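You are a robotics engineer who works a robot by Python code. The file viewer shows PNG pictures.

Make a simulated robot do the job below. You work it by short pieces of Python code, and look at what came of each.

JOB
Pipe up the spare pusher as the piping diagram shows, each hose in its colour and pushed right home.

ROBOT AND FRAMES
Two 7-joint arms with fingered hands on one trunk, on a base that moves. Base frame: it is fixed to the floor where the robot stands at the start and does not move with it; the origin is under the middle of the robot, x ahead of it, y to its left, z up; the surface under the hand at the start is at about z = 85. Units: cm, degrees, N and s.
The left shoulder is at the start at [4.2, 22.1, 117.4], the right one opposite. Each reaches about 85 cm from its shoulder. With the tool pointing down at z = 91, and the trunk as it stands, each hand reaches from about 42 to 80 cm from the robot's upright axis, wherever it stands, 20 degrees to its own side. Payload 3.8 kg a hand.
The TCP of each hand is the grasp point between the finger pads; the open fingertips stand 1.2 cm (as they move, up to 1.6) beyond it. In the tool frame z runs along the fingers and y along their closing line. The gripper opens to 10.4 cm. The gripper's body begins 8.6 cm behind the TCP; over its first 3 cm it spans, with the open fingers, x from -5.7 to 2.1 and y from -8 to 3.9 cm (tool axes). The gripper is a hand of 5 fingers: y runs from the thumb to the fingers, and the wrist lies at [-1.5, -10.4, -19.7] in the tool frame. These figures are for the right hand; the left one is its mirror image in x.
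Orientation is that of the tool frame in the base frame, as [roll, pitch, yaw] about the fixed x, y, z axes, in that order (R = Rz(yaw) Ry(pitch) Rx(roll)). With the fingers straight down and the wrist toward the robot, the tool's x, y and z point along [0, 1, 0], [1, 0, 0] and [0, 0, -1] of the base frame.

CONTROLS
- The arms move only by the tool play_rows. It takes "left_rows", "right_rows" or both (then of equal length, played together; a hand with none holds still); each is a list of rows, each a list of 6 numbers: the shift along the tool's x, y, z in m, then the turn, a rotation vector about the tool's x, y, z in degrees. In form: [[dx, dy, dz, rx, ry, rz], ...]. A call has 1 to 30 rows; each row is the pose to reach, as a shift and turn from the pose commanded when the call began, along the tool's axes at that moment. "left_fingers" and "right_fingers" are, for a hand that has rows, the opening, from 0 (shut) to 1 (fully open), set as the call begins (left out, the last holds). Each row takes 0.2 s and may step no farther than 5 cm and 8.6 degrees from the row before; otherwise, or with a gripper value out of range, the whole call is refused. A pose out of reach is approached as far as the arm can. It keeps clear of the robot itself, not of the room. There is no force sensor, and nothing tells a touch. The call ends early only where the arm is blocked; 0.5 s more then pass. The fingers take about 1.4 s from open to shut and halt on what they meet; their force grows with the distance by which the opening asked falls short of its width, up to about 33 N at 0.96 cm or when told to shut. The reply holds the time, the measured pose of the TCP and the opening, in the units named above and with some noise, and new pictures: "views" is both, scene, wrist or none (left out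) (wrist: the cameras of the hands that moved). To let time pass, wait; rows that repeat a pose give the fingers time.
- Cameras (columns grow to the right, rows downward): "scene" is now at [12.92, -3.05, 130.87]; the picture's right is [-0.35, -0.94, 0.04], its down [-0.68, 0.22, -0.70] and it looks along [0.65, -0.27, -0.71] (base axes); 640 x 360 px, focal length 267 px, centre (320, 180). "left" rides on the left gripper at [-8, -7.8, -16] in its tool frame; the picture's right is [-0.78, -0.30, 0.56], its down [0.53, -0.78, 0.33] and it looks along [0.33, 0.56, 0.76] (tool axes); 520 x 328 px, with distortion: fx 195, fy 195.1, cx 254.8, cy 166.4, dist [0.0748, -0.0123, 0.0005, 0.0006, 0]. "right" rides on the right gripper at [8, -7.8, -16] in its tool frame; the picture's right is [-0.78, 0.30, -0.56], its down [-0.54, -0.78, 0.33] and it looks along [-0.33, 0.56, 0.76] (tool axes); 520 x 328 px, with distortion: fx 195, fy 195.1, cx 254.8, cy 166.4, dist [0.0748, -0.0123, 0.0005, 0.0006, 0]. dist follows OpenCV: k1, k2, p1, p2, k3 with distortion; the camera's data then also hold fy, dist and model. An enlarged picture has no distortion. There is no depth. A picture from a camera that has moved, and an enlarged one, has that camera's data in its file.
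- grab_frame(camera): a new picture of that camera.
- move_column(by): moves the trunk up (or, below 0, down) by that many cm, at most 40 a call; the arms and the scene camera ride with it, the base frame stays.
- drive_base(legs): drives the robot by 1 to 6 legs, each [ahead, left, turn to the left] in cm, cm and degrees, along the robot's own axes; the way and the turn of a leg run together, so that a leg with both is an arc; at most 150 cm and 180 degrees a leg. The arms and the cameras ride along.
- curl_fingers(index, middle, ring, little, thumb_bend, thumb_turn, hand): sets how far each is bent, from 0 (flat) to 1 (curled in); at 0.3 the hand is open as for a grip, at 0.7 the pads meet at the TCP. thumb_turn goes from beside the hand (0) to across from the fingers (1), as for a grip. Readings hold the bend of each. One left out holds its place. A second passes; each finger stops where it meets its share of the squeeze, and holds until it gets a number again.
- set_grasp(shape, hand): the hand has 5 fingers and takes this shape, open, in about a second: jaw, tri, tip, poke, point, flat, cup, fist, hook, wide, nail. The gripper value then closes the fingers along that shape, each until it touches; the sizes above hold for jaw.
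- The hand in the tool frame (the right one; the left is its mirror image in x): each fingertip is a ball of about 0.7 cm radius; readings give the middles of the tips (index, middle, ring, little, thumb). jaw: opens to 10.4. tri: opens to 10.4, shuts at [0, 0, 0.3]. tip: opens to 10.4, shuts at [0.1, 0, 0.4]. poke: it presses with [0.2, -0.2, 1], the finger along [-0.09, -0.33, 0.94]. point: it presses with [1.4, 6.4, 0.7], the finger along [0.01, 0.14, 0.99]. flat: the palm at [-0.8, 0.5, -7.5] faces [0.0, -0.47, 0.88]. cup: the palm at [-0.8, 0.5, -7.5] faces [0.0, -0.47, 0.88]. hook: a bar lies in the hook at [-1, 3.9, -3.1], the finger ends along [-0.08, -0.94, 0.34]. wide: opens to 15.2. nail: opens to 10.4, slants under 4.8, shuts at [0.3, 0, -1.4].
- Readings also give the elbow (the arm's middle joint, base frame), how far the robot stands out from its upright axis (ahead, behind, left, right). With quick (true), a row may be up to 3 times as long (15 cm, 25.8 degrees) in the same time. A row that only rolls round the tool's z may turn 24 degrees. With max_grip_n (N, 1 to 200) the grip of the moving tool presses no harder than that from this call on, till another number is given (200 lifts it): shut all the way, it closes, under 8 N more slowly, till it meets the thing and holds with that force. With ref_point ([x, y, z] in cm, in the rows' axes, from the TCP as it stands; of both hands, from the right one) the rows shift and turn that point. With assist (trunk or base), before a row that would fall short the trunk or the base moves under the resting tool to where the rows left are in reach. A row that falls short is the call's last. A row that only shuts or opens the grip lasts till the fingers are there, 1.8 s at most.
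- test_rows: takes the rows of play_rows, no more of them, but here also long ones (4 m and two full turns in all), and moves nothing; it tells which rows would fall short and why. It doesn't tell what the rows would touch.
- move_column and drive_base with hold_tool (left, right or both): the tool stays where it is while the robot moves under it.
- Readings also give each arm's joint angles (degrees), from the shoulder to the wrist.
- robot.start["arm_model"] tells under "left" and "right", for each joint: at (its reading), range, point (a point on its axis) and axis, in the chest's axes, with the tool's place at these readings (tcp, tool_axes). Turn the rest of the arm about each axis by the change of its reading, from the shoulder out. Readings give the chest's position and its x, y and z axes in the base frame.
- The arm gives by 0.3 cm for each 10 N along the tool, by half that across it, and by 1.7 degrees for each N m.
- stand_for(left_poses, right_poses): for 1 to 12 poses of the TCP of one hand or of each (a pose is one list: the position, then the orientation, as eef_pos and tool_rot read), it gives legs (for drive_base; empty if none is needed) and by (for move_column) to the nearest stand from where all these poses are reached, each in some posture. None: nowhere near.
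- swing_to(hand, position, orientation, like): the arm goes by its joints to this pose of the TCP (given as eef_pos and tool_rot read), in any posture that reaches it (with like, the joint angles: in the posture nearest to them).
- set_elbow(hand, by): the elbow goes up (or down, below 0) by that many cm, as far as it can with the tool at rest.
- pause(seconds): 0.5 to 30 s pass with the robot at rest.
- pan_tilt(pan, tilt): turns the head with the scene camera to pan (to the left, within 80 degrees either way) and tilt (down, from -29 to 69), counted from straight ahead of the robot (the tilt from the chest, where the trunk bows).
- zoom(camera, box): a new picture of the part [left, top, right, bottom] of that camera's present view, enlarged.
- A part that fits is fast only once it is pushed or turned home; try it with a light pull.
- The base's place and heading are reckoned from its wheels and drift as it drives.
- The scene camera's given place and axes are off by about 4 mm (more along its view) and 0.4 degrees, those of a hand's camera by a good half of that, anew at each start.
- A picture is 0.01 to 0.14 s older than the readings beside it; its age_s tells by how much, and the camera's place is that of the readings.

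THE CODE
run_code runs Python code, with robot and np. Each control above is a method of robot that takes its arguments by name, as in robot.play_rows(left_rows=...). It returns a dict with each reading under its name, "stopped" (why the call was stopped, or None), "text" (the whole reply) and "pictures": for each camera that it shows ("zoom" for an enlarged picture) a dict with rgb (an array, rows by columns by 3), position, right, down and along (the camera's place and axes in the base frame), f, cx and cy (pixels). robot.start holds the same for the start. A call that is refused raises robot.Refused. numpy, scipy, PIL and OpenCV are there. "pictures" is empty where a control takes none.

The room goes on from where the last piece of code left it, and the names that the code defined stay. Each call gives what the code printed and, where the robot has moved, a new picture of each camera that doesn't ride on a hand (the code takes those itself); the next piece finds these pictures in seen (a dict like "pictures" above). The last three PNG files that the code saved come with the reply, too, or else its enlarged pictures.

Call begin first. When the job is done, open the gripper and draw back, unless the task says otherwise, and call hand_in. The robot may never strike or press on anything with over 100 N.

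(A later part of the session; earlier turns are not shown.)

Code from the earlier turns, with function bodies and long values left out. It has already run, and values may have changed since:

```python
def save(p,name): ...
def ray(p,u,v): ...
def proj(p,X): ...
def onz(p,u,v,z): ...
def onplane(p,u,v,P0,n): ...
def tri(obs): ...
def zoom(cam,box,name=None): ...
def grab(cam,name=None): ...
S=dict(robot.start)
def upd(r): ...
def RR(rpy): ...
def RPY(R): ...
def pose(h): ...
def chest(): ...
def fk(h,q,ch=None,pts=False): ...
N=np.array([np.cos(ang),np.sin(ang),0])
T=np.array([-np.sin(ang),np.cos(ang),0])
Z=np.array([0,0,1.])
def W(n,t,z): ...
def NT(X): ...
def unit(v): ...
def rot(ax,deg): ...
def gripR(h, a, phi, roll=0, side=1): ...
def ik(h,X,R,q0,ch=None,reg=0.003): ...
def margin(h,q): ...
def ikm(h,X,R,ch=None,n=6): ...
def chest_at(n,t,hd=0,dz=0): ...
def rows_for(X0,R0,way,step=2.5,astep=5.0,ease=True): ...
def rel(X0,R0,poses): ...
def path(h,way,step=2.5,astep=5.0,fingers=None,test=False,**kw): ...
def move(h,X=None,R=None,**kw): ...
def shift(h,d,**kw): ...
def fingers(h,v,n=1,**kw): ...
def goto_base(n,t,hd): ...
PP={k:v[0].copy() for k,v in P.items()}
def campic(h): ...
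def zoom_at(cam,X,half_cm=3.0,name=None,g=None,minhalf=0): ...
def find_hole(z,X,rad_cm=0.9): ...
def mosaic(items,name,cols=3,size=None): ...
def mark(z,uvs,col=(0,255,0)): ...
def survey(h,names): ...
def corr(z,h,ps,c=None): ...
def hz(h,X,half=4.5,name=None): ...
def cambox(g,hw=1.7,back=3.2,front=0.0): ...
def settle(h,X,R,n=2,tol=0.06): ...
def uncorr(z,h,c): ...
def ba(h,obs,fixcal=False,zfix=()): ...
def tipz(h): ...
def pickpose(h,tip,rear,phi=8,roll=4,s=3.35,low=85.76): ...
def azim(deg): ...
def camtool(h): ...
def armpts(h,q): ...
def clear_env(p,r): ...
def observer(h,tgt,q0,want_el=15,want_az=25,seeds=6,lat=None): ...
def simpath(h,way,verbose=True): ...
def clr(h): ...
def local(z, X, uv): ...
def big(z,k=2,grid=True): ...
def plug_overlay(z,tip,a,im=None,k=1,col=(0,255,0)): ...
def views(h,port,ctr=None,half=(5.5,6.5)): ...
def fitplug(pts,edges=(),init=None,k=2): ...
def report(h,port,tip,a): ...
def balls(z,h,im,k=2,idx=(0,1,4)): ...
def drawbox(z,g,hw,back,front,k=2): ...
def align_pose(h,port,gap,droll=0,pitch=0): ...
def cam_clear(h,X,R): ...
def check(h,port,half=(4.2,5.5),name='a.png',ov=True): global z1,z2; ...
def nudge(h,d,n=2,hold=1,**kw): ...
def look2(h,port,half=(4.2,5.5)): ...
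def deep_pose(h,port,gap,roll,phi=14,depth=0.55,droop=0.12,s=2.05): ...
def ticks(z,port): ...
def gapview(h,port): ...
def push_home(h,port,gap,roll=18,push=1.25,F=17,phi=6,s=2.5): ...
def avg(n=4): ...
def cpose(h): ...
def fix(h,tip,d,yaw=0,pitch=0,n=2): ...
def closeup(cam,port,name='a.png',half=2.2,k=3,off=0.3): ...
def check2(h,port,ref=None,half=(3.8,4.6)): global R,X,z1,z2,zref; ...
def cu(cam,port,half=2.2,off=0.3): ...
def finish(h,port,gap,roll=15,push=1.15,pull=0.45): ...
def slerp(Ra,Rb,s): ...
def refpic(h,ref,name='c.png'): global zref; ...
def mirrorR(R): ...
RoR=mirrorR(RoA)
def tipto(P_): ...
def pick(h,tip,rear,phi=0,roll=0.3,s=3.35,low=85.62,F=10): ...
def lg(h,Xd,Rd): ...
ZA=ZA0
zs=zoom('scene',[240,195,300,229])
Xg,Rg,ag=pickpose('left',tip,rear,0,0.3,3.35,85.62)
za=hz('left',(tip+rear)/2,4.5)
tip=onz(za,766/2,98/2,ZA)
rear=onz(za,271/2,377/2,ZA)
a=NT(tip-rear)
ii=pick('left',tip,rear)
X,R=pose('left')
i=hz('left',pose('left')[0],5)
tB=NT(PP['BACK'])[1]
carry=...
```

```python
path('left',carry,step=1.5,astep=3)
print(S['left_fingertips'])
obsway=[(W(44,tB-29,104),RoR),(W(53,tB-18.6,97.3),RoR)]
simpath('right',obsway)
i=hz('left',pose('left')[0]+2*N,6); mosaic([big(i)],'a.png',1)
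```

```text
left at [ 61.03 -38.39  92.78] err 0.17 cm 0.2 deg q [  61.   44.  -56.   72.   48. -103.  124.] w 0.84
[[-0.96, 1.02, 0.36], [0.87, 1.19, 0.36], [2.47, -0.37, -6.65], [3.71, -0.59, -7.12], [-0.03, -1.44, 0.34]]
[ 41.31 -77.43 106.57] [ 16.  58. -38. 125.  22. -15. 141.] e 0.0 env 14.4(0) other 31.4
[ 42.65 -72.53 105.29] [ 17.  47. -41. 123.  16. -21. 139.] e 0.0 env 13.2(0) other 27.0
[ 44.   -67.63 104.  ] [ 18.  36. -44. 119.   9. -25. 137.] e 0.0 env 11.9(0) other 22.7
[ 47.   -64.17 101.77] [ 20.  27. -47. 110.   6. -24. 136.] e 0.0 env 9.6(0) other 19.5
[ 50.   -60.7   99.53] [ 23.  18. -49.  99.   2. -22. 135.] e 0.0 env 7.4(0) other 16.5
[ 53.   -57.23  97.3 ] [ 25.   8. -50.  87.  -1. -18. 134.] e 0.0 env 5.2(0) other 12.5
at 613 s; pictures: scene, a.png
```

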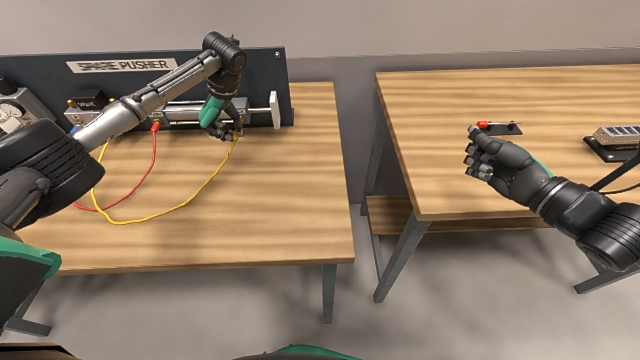

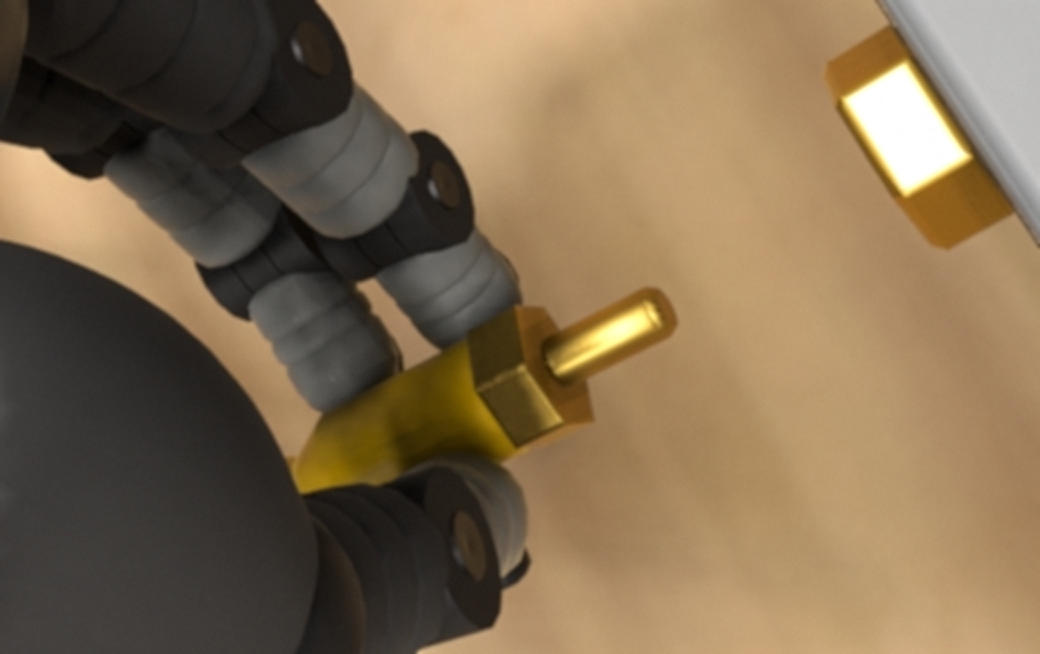

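```python
c,cr,cd,ca=camtool('right'); print('cam at',NT(obsway[1][0]+RoR@c))
path('right',obsway,step=3,astep=5)
z1,z2=views('left','BACK')
mosaic([big(z1)],'a.png',1); mosaic([big(z2)],'b.png',1)
print('ref px',proj(z1,PP['BACK']+Z)*2, 'hole',proj(z2,PP['BACK'])*2)
```

```text
cam at [ 41.14 -69.43 106.87]
right at [ 52.8  -57.13  97.38] err 0.24 cm 0.2 deg q [ 24.   8. -49.  87.  -1. -18. 133.] w 9.59
observer offset [ 0.12 -0.13 -0.04]
ref px [852.94 155.77] hole [490.69 107.57]
at 615 s; pictures: scene, a.png, b.png
```

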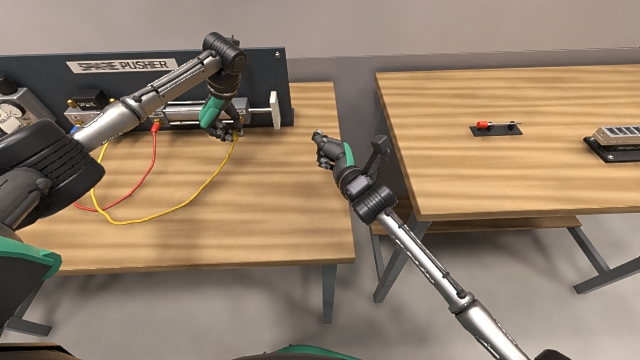

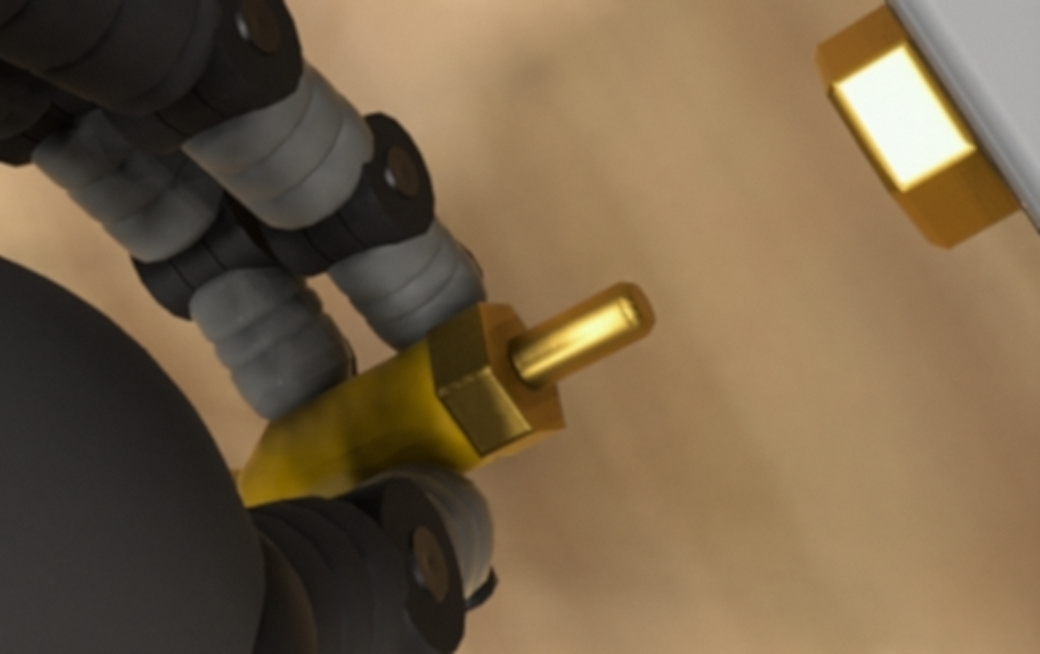

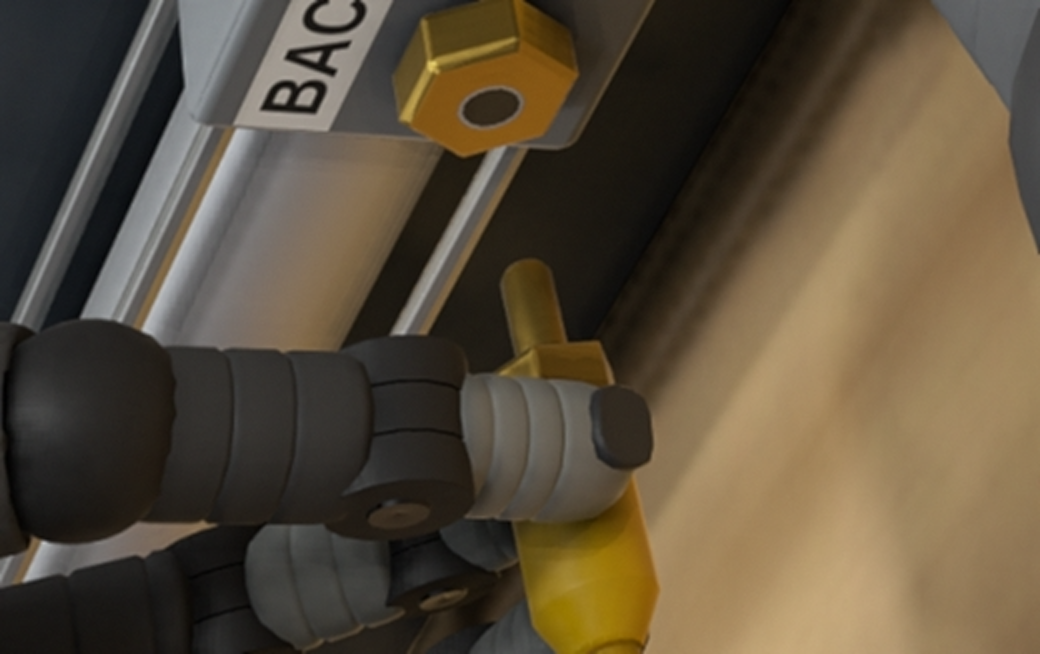

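```python
z1l,e=local(z1,PP['BACK']+Z,(864/2,143/2)); print(NT(e))
X,R=cpose('left')
tip,a=fitplug([(z1l,(641,305),0),(z1l,(533,361),1.45),(z2,(525,275),0),(z2,(618,655),5.1)],
  [(z1l,(420,344),.75),(z1l,(310,401),.75),(z2,(520,545),.75),(z2,(651,535),.75)],init=(X+3.1*N,N))
S['left_eef_pos']=X; S['left_tool_rot']=RPY(R)
report('left','BACK',tip,a)
```

```text
[-0.15 -0.05  0.  ]
res max 0.075
tip-port (n,t,z) [-2.77 -0.15  0.02] yaw -2.5 pitch 5.3 | in tool [-3.15 -0.38  0.44] [-1.   -0.07 -0.04]
at 615 s; pictures: none, as the robot has not moved
```

```python
for p_,ro in [(0,0),(-3,0),(-4,0),(-3.5,-3),(-3.5,-5)]:
    M=rot(N,ro)@rot(Z,2.5)@rot(-T,p_); tp=PP['BACK']+1.1*N
    print(p_,ro,cam_clear('left',tp+M@(X-tip),M@R), NT(tp+M@(X-tip)))
```

```text
0 0 cam max n 74.9 min z 109.9 [ 65.06 -38.32  92.65]
-3 0 cam max n 75.9 min z 109.6 [ 65.08 -38.32  92.81]
-4 0 cam max n 76.2 min z 109.5 [ 65.08 -38.32  92.87]
-3.5 -3 cam max n 76.1 min z 109.7 [ 65.08 -38.3   92.82]
-3.5 -5 cam max n 76.1 min z 109.8 [ 65.08 -38.28  92.81]
at 615 s; pictures: none, as the robot has not moved
```

```python
d=PP['BACK']-1.6*N-tip
fix('left',tip,d,yaw=2.5,pitch=-3.2,n=3)
check2('left','BACK',half=(4.2,4.6))
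print('ref px',proj(z1,PP['BACK']+Z)*2, 'hole',proj(z2,PP['BACK'])*2)
```

```text
wanted [1.17 0.02 0.15] got [1.2  0.01 0.4 ]
tip-port (n,t,z) [-1.56 -0.    0.24] yaw 0.0 pitch 2.1 | in tool [-3.15 -0.38  0.44] [-1.   -0.07 -0.04]
ref px [730.64 225.83] hole [486.38 199.46]
at 616 s; pictures: scene, a.png, b.png
```

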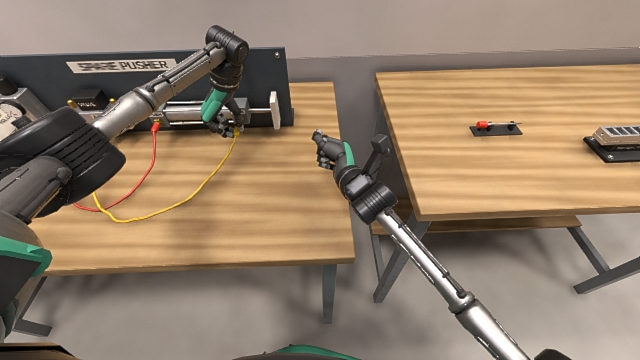

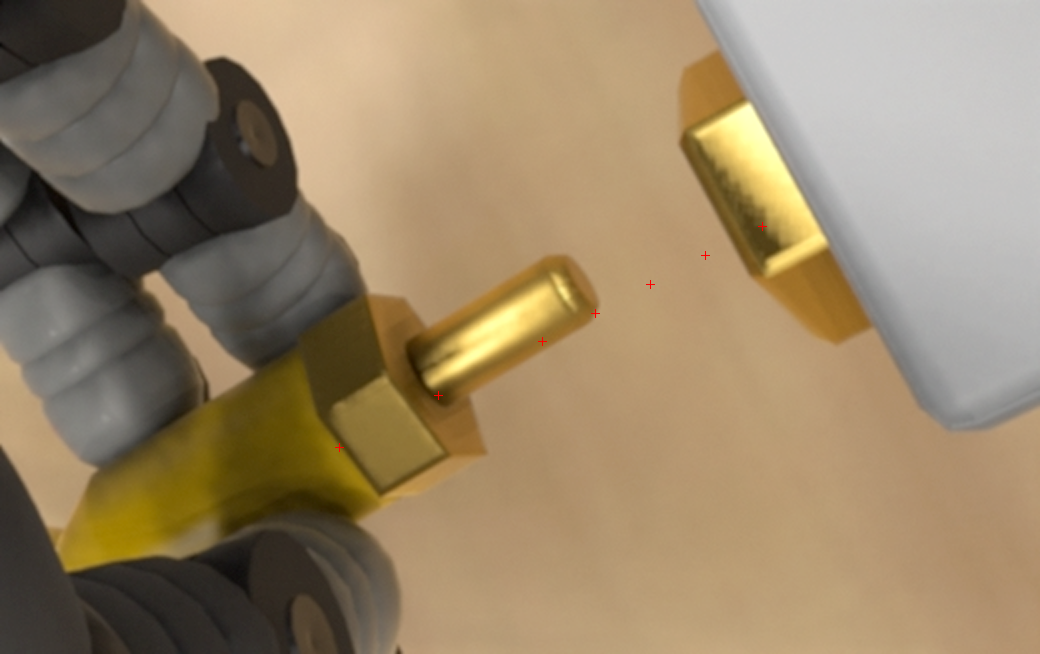

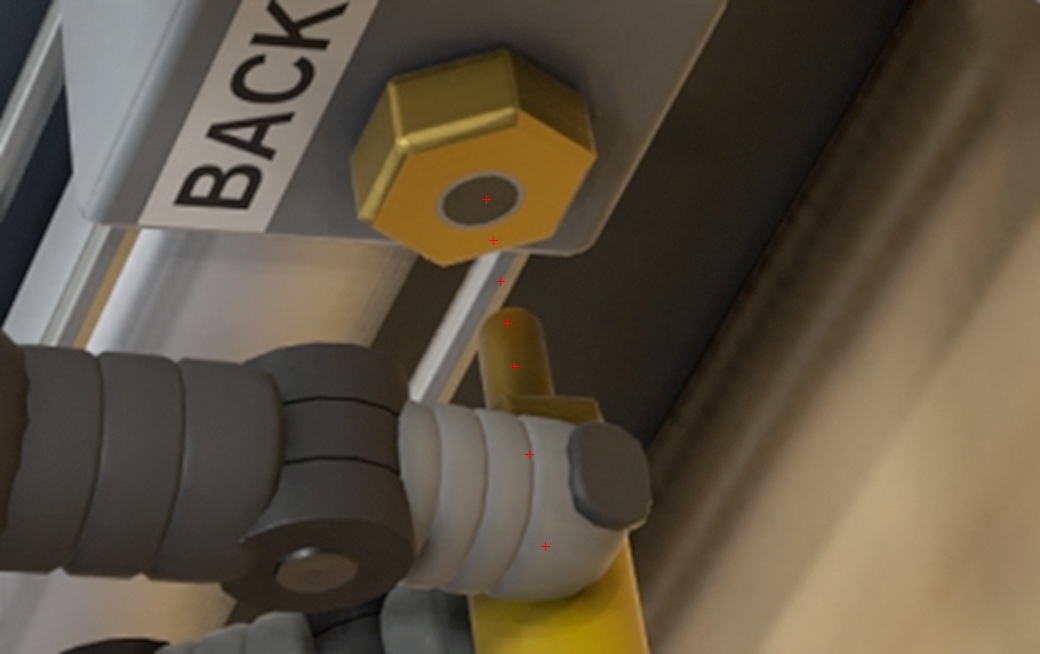

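```python
z1l,e=local(z1,PP['BACK']+Z,(721/2,211/2)); z2l,e2=local(z2,PP['BACK'],(481/2,200/2)); print(NT(e),NT(e2))
tip,a=fitplug([(z1l,(579,284),0),(z1l,(436,366),1.45),(z2l,(510,328),0)],
  [(z1l,(290,357),.75),(z1l,(130,447),.75),(z2l,(474,630),.75),(z2l,(646,630),.75)],init=(X+3.1*N,N))
report('left','BACK',tip,a)
d=PP['BACK']-0.55*N-tip; print(NT(d))
nudge('left',d,3,hold=0)
check2('left','BACK',half=(3.8,4.6))
print('ref px',proj(z1,PP['BACK']+Z)*2, 'hole',proj(z2,PP['BACK'])*2)
```

```text
[ 0.01 -0.13 -0.02] [-0.01 -0.02 -0.05]
res max 0.038
tip-port (n,t,z) [-1.49  0.13 -0.11] yaw 2.4 pitch -0.9 | in tool [-3.24 -0.15  0.75] [-1.   -0.01  0.  ]
[ 0.94 -0.13  0.11]
nudged [ 0.94 -0.13  0.11] moved [ 0.71 -0.21  0.01] w 0.79 [-0.87, 1.14, 0.43] [0.87, 1.11, 0.48] [-0.04, -1.36, 0.21]
tip-port (n,t,z) [-0.53 -0.05 -0.2 ] yaw 2.4 pitch -0.9 | in tool [-3.24 -0.15  0.75] [-1.   -0.01  0.  ]
ref px [745.69 216.88] hole [485.9  200.03]
at 617 s; pictures: scene, a.png, b.png
```

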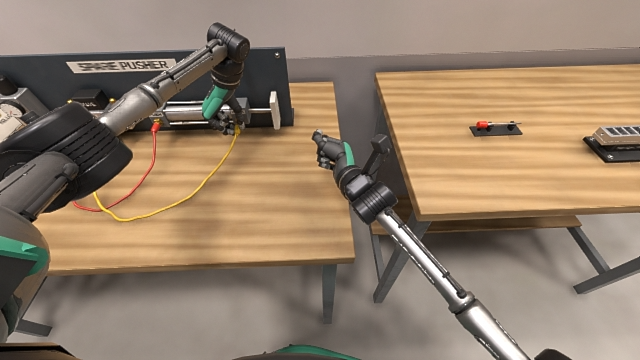

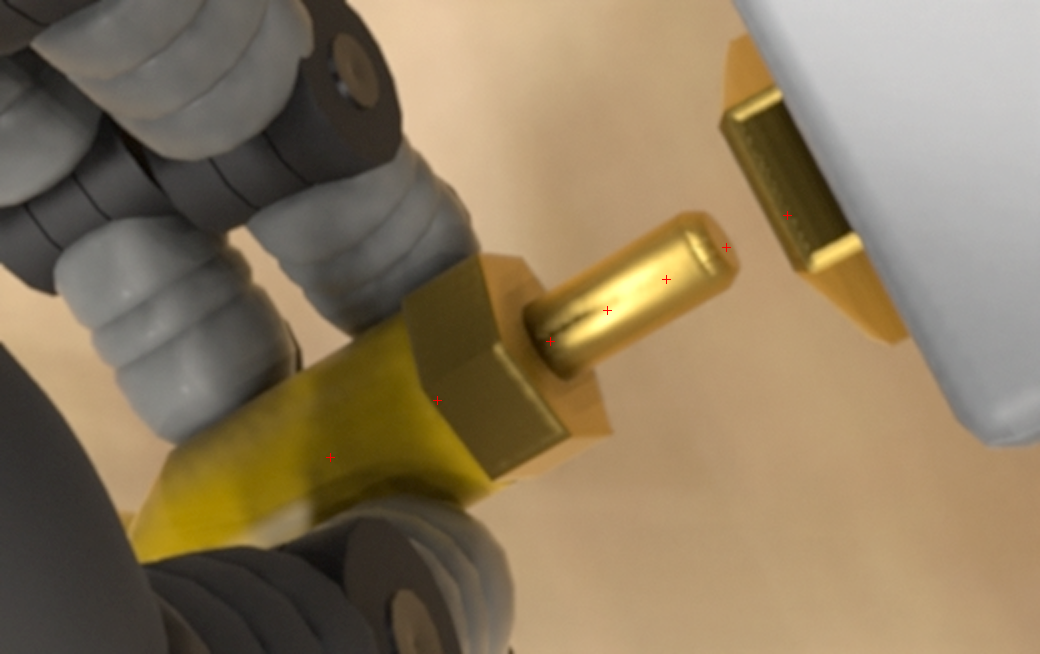

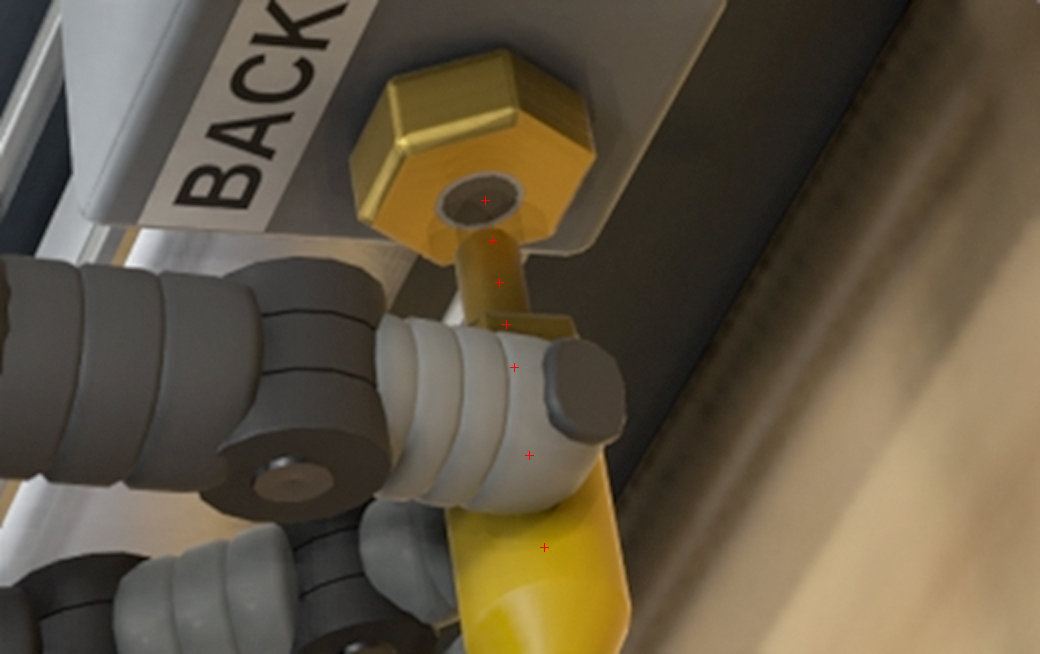

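```python
z1l,e=local(z1,PP['BACK']+Z,(758/2,199/2)); z2l,e2=local(z2,PP['BACK'],(481/2,200/2)); print(NT(e),NT(e2))
tip,a=fitplug([(z1l,(718,242),0),(z1l,(556,338),1.45),(z2l,(487,249),0)],
  [(z1l,(390,320),.75),(z1l,(200,431),.75),(z2l,(457,580),.75),(z2l,(625,570),.75)],init=(X+3.1*N,N))
report('left','BACK',tip,a)
mosaic([cu('left','BACK'),cu('right','BACK')],'a.png',2)
```

```text
[-0.12 -0.07  0.02] [-0.01 -0.02 -0.04]
res max 0.022
tip-port (n,t,z) [-0.63 -0.02  0.04] yaw 2.5 pitch -1.2 | in tool [-3.14 -0.19  0.51] [-1.   -0.01  0.  ]
at 617 s; pictures: a.png
```

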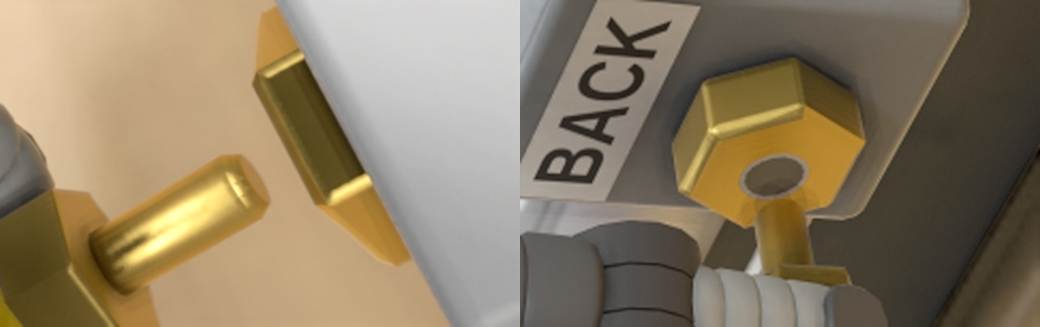

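```python
nudge('left',0.5*N+0.02*T-0.02*Z,2,hold=0)
check2('left','BACK',half=(3.0,3.2))
print('ref px',proj(z1,PP['BACK']+Z)*2, 'hole',proj(z2,PP['BACK'])*2)
```

```text
nudged [ 0.5   0.02 -0.02] moved [ 0.32 -0.06  0.03] w 0.77 [-0.87, 0.99, 0.55] [0.78, 1.08, 0.43] [-0.04, -1.36, 0.21]
tip-port (n,t,z) [-0.26  0.03  0.29] yaw 2.6 pitch -1.1 | in tool [-3.14 -0.19  0.51] [-1.   -0.01  0.  ]
ref px [787.9  192.23] hole [486.15 198.58]
at 618 s; pictures: scene, a.png, b.png
```

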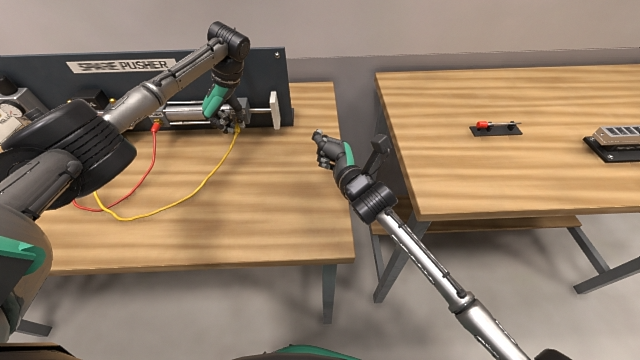

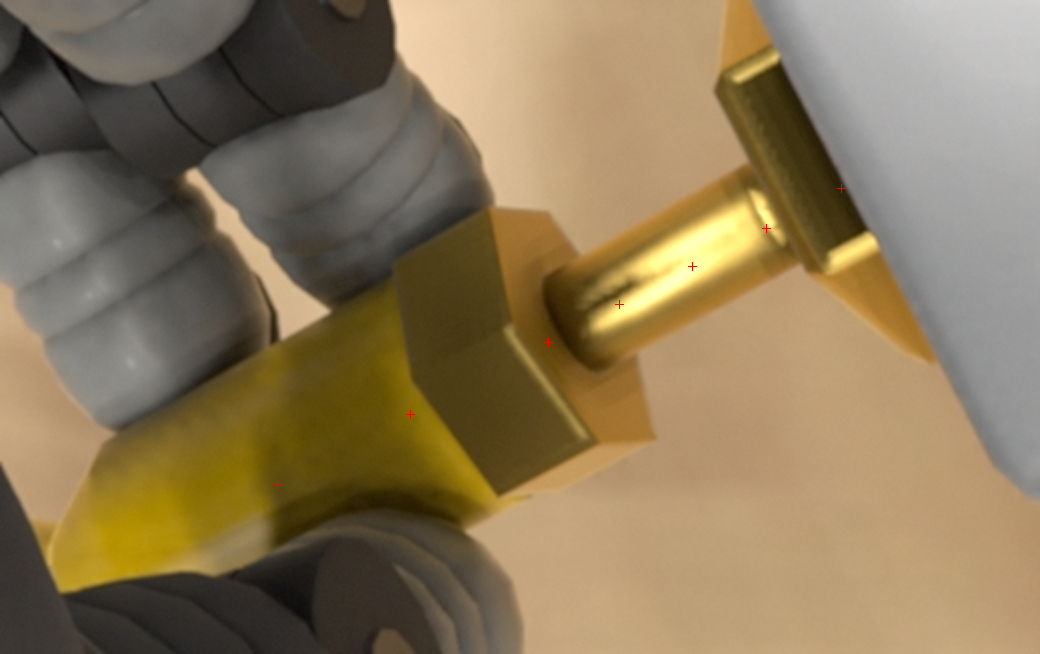

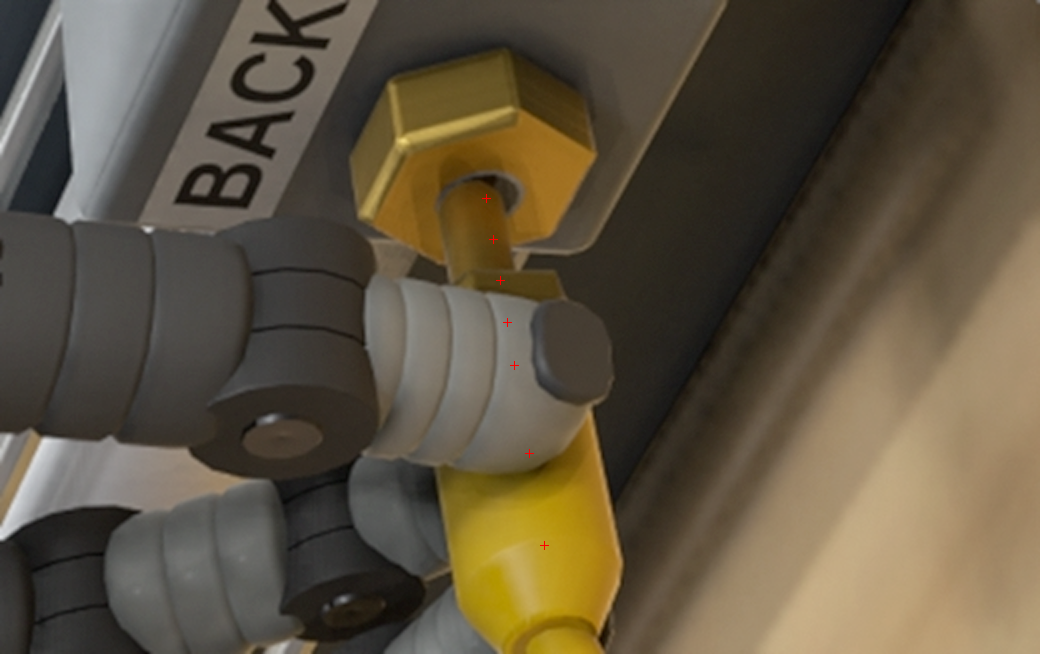

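```python
nudge('left',0.35*N+0.06*T-0.08*Z,2,hold=0)
check2('left','BACK',half=(3.0,3.2))
```

```text
nudged [ 0.35  0.06 -0.08] moved [ 0.38  0.09 -0.36] w 0.77 [-0.87, 0.99, 0.55] [0.78, 1.08, 0.43] [0.14, -1.35, 0.33]
tip-port (n,t,z) [ 0.2   0.13 -0.11] yaw 2.5 pitch -1.2 | in tool [-3.14 -0.19  0.51] [-1.   -0.01  0.  ]
at 619 s; pictures: scene, a.png, b.png
```

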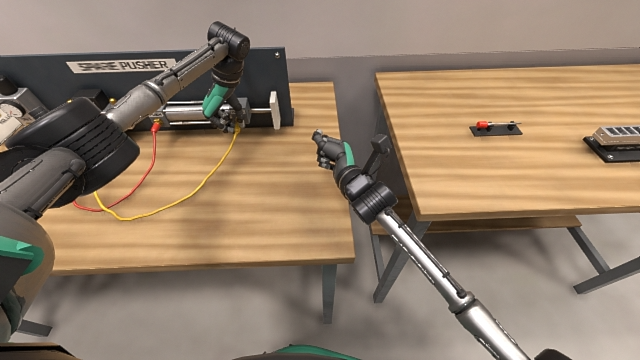

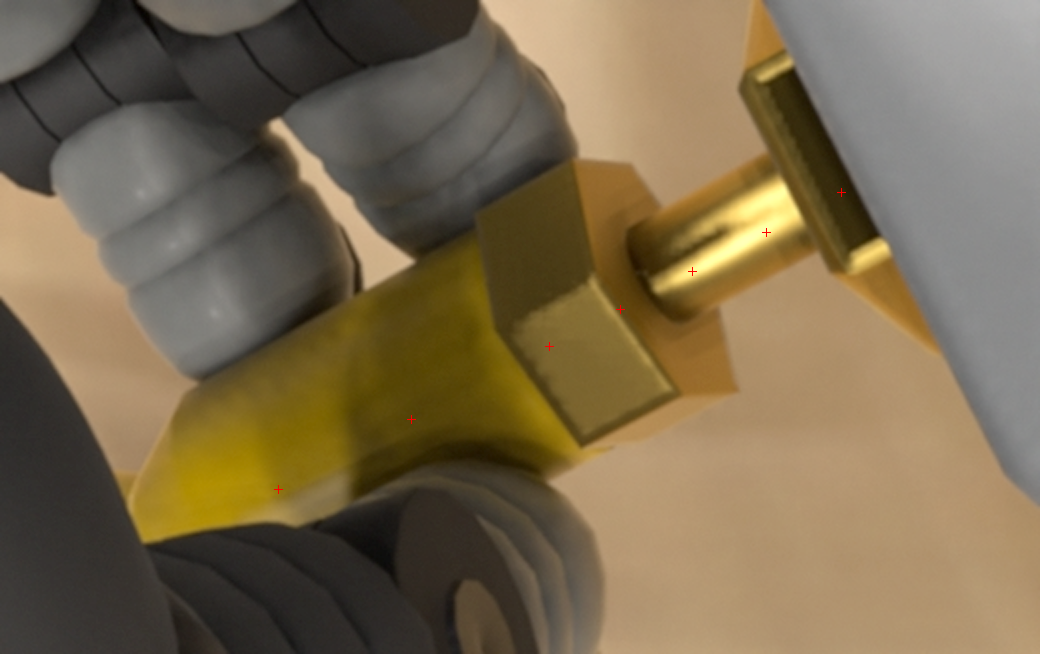

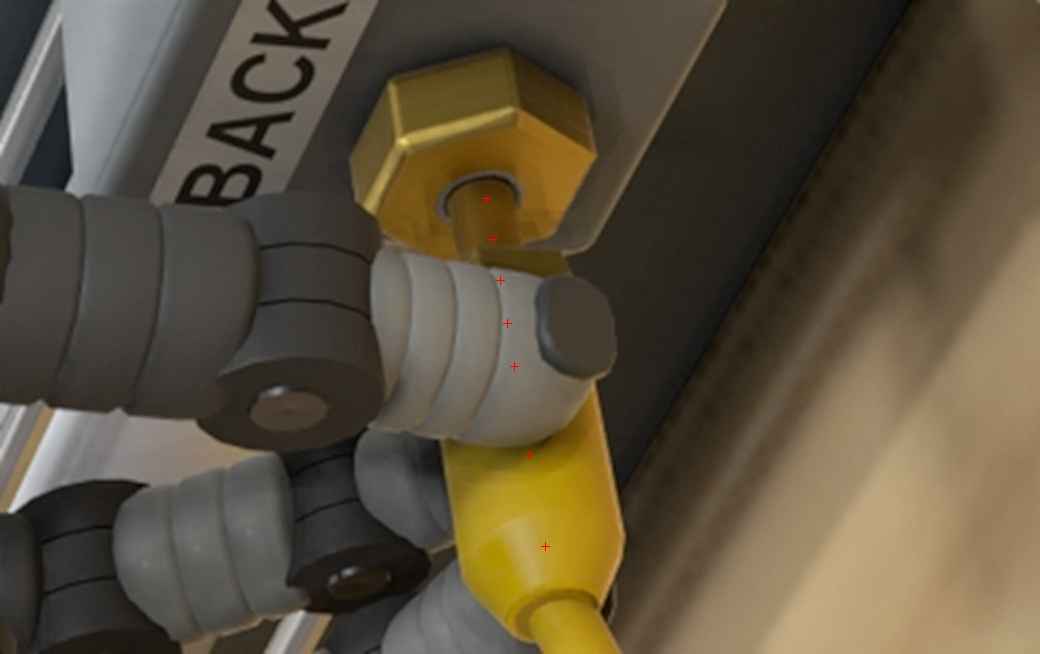

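```python
nudge('left',0.45*N+0.03*Z,2,hold=0)
check2('left','BACK',half=(3.0,3.2))
```

```text
nudged [ 0.45 -0.    0.03] moved [ 0.19  0.01 -0.04] w 0.72 [-0.77, 0.93, 0.53] [0.81, 1.22, 0.39] [0.23, -1.36, 0.34]
tip-port (n,t,z) [ 0.55  0.21 -0.03] yaw 2.6 pitch -1.3 | in tool [-3.14 -0.19  0.51] [-1.   -0.01  0.  ]
at 620 s; pictures: scene, a.png, b.png
```

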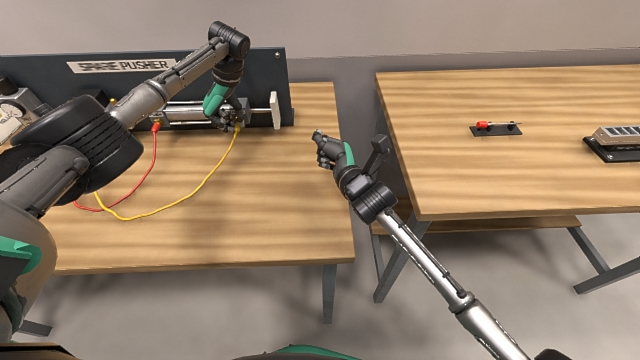

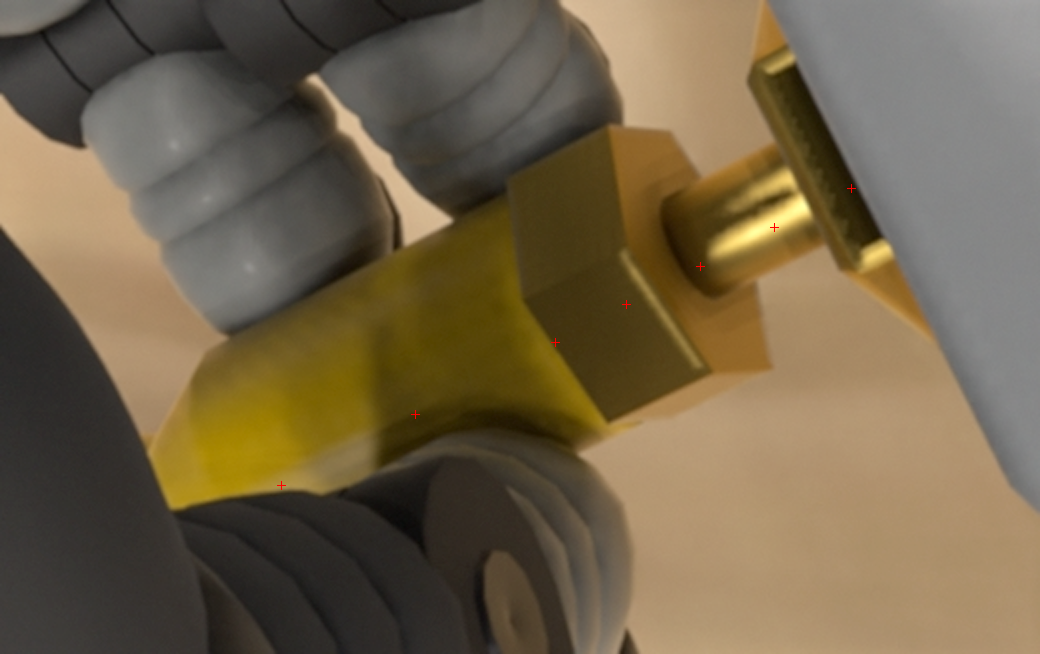

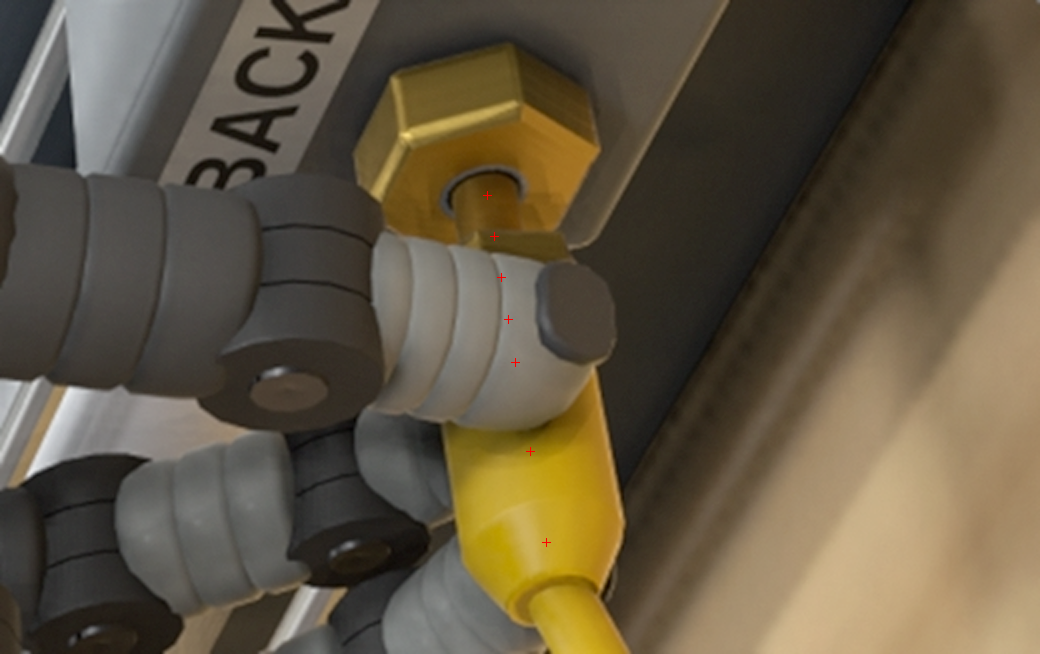

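```python
nudge('left',0.55*N-0.03*T,3,hold=0,max_grip_n=17,left_fingers=0.0)
check2('left','BACK',half=(3.0,3.2)); print(cam_clear('left',X,R))
```

```text
nudged [ 0.55 -0.03  0.  ] moved [ 0.33 -0.18  0.08] w 0.6 [-0.93, 0.97, 0.52] [0.94, 1.11, 0.38] [0.12, -1.42, 0.29]
tip-port (n,t,z) [0.98 0.17 0.12] yaw 2.6 pitch -1.3 | in tool [-3.14 -0.19  0.51] [-1.   -0.01  0.  ]
cam max n 75.9 min z 109.8
at 621 s; pictures: scene, a.png, b.png
```

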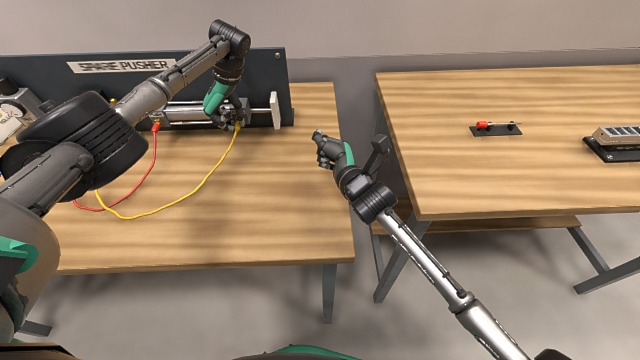

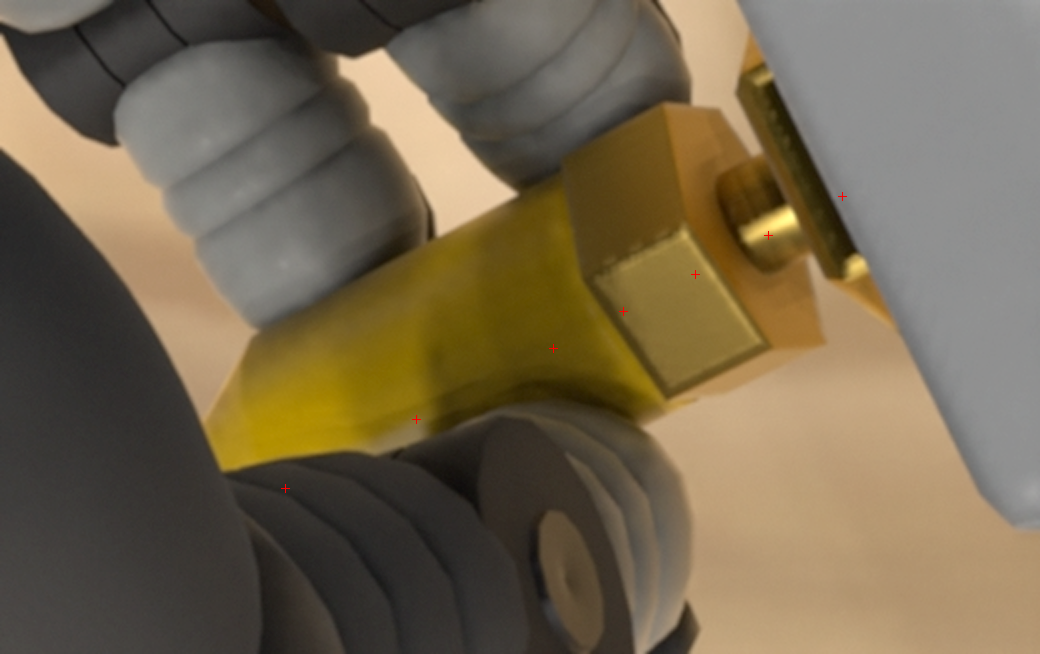

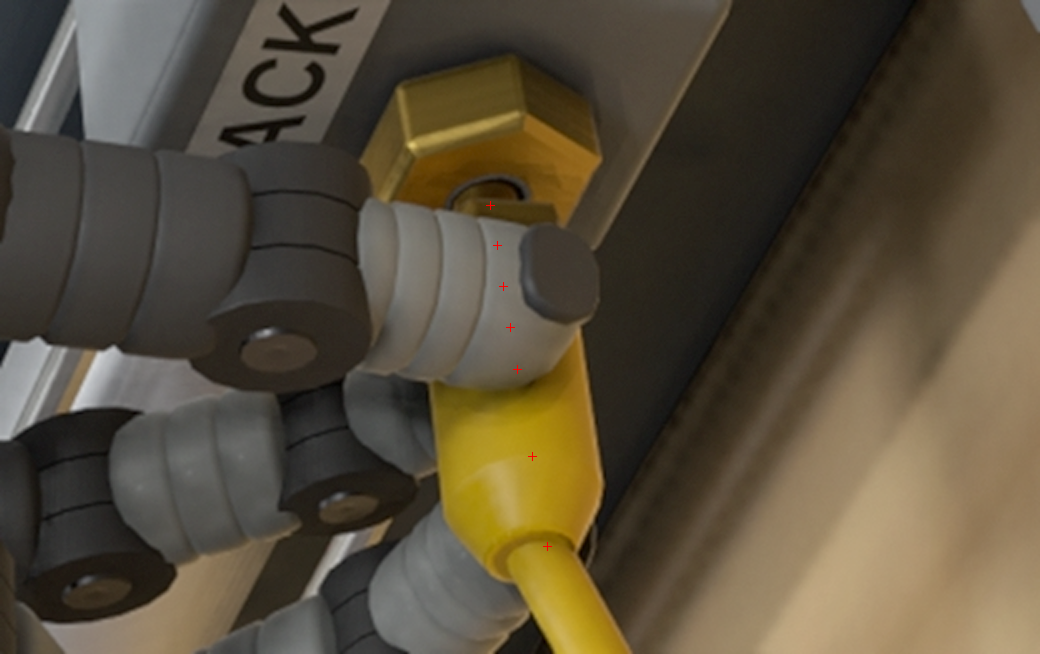

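```python
nudge('left',0.35*N-0.03*Z,2,hold=0)
m=[cu('left','BACK'),cu('right','BACK')]
nudge('left',-0.5*N,2,hold=0)
Xrel=pose('left')[0]; print(NT(Xrel-PP['BACK']))
fingers('left',0.22)
move('left',PP['BACK']+W(-3.75,0.1,1.1),gripR('left',N,14,-15),step=0.6,astep=3)
g1=gapview('left','BACK')
mosaic([big(g1)],'a.png',1)
z2=hz('right',PP['BACK']-1.5*N,4); mosaic([big(z2)],'b.png',1); mosaic(m,'c.png',2)
```

```text
nudged [ 0.35 -0.   -0.03] moved [ 0.05 -0.09 -0.1 ] w 0.59 [-0.93, 0.97, 0.52] [1.05, 1.14, 0.37] [0.21, -1.46, 0.26]
nudged [-0.5 -0.  -0. ] moved [-0.15  0.09  0.04] w 0.56 [-1.06, 1.0, 0.49] [0.93, 1.15, 0.36] [0.07, -1.37, 0.36]
[-2.26  0.32  0.56]
w 2.19 [[-0.94, 1.91, 0.38], [0.88, 1.68, 0.4], [2.51, -0.87, -5.87], [3.71, -0.66, -6.34], [0.0, -1.98, 0.28]]
left at [ 63.41 -38.46  93.63] err 0.11 cm 0.3 deg q [ 60.  46. -57.  76.  42. -97. 134.] w 2.19
at 625 s; pictures: scene, a.png, b.png, c.png
```

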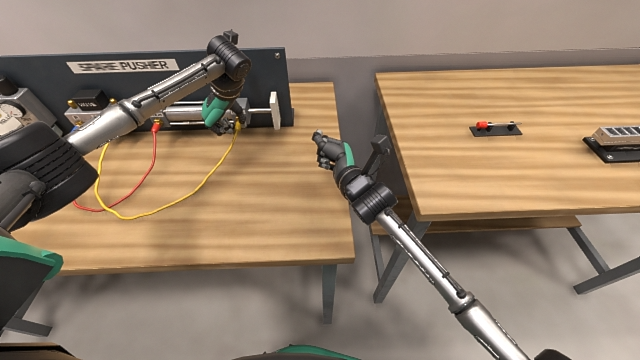

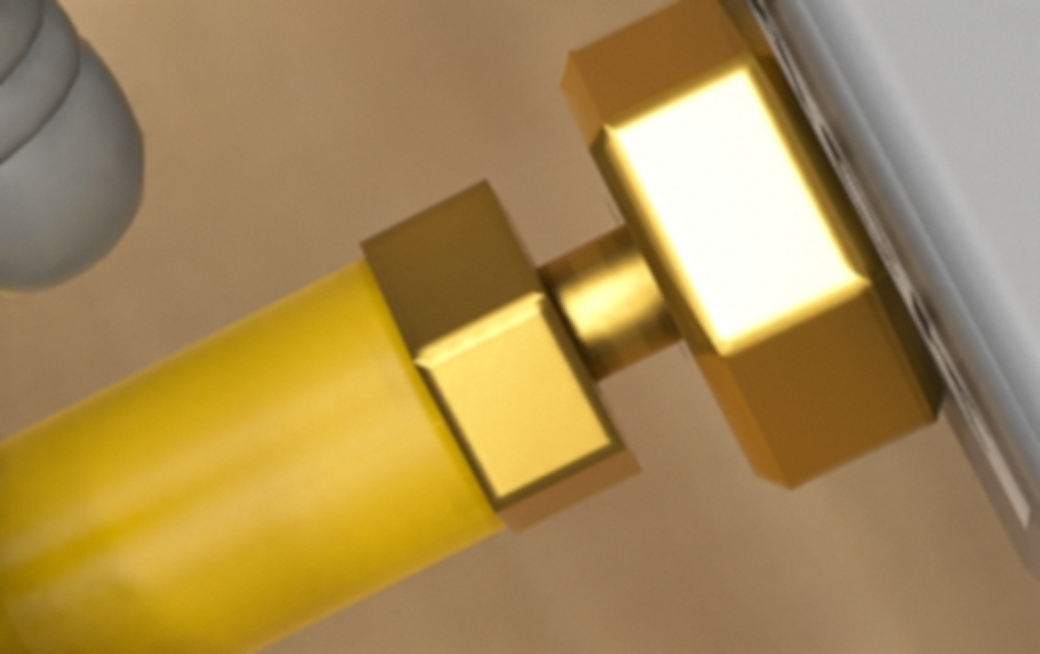

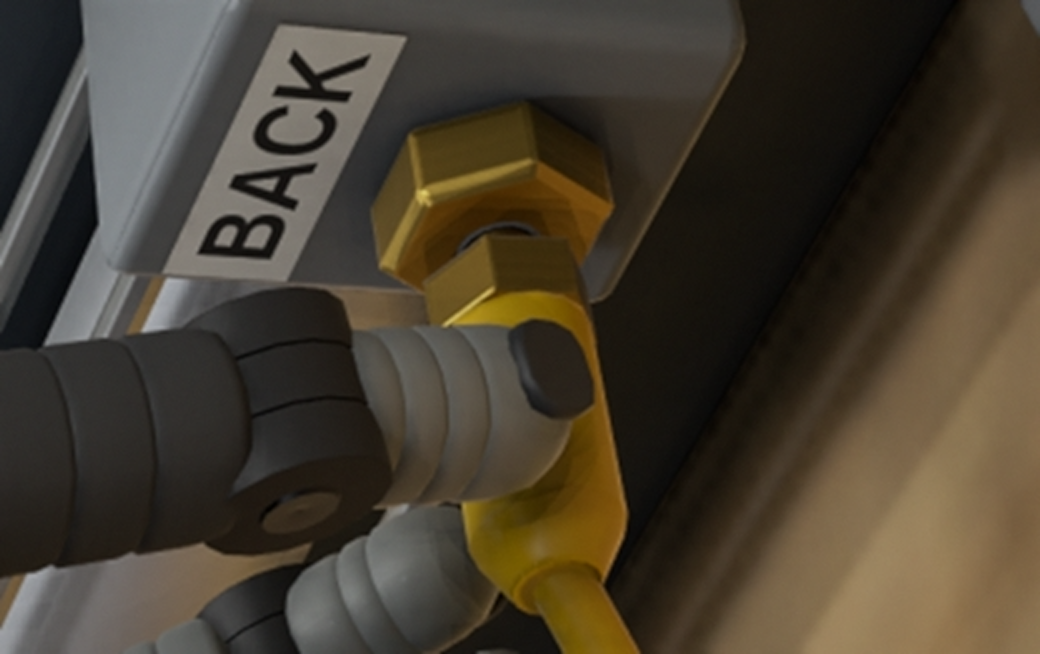

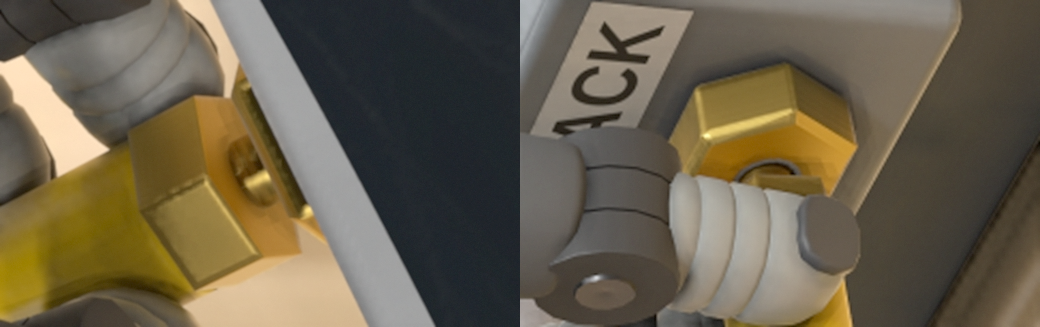

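```python
Xd,Rd=deep_pose('left','BACK',0.55,15,phi=6,depth=-0.28,droop=0.0,s=2.5)
Xd=Xd+0.15*N+0.13*Z
move('left',Xd,Rd,step=0.5,astep=3); settle('left',Xd,Rd,n=2)
lg('left',Xd,Rd)
fingers('left',0,max_grip_n=6,n=2); lg('left',Xd,Rd)
a=look2('left','BACK')
fingers('left',0,max_grip_n=17,n=2); lg('left',Xd,Rd)
for i in range(3):
    nudge('left',0.4*N,2,hold=0); lg('left',Xd,Rd)
b=look2('left','BACK')
mosaic([a[0],a[1],b[0],b[1]],'a.png',2)
```

```text
left at [ 64.35 -38.51  92.57] err 0.29 cm 0.1 deg q [ 64.  40. -58.  63.  44. -99. 124.] w 2.19
settled [ 64.26 -38.31  92.76] [ 0.05  0.11 -0.05] 0.33
  d [ 0.05  0.11 -0.05] rot(n,t,z) [ 0.18 -0.1   0.26] q [ 64.   40.3 -58.   64.   43.9 -98.9 124.2] w 2.19 [-0.94, 1.91, 0.38] [0.88, 1.68, 0.4] [0.0, -1.98, 0.28]
w 1.05 [[-0.92, 1.18, 0.39], [0.87, 1.04, 0.46], [2.44, -0.71, -6.11], [3.67, -0.77, -6.72], [0.01, -1.38, 0.28]]
  d [ 0.04  0.05 -0.05] rot(n,t,z) [ 0.08 -0.1   0.25] q [ 64.   40.2 -58.   64.   43.9 -98.9 124.2] w 1.05 [-0.92, 1.18, 0.39] [0.87, 1.04, 0.46] [0.01, -1.38, 0.28]
w 0.85 [[-0.92, 1.18, 0.39], [0.75, 0.96, 0.5], [2.5, -0.57, -6.48], [3.7, -0.5, -7.03], [0.01, -1.38, 0.28]]
  d [ 0.01  0.09 -0.04] rot(n,t,z) [ 0.08 -0.1   0.35] q [ 64.   40.3 -58.   64.   43.9 -98.9 124.3] w 0.85 [-0.92, 1.18, 0.39] [0.75, 0.96, 0.5] [0.01, -1.38, 0.28]
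nudged [0.4 0.  0. ] moved [0.09 0.   0.  ] w 0.82 [-0.75, 1.04, 0.44] [0.75, 0.96, 0.5] [0.1, -1.32, 0.3]
  d [ 0.1   0.09 -0.04] rot(n,t,z) [0.17 0.2  0.26] q [ 64.3  39.7 -58.1  62.9  43.8 -98.8 123.7] w 0.82 [-0.75, 1.04, 0.44] [0.75, 0.96, 0.5] [0.1, -1.32, 0.3]
nudged [0.4 0.  0. ] moved [0.   0.06 0.07] w 0.79 [-0.75, 1.04, 0.44] [0.75, 0.96, 0.5] [0.29, -1.31, 0.28]
  d [0.11 0.15 0.03] rot(n,t,z) [0.07 0.4  0.25] q [ 64.8  38.9 -58.2  61.3  43.6 -98.6 123.1] w 0.79 [-0.75, 1.04, 0.44] [0.75, 0.96, 0.5] [0.29, -1.31, 0.28]
nudged [0.4 0.  0. ] moved [ 0.41  0.01 -0.03] w 0.79 [-0.81, 1.03, 0.42] [0.75, 0.96, 0.5] [0.48, -1.44, 0.3]
  d [0.52 0.17 0.  ] rot(n,t,z) [0.07 0.4  0.15] q [ 65.2  38.4 -58.2  59.9  43.4 -98.2 122.3] w 0.79 [-0.81, 1.03, 0.42] [0.75, 0.96, 0.5] [0.48, -1.44, 0.3]
at 632 s; pictures: scene, a.png
```

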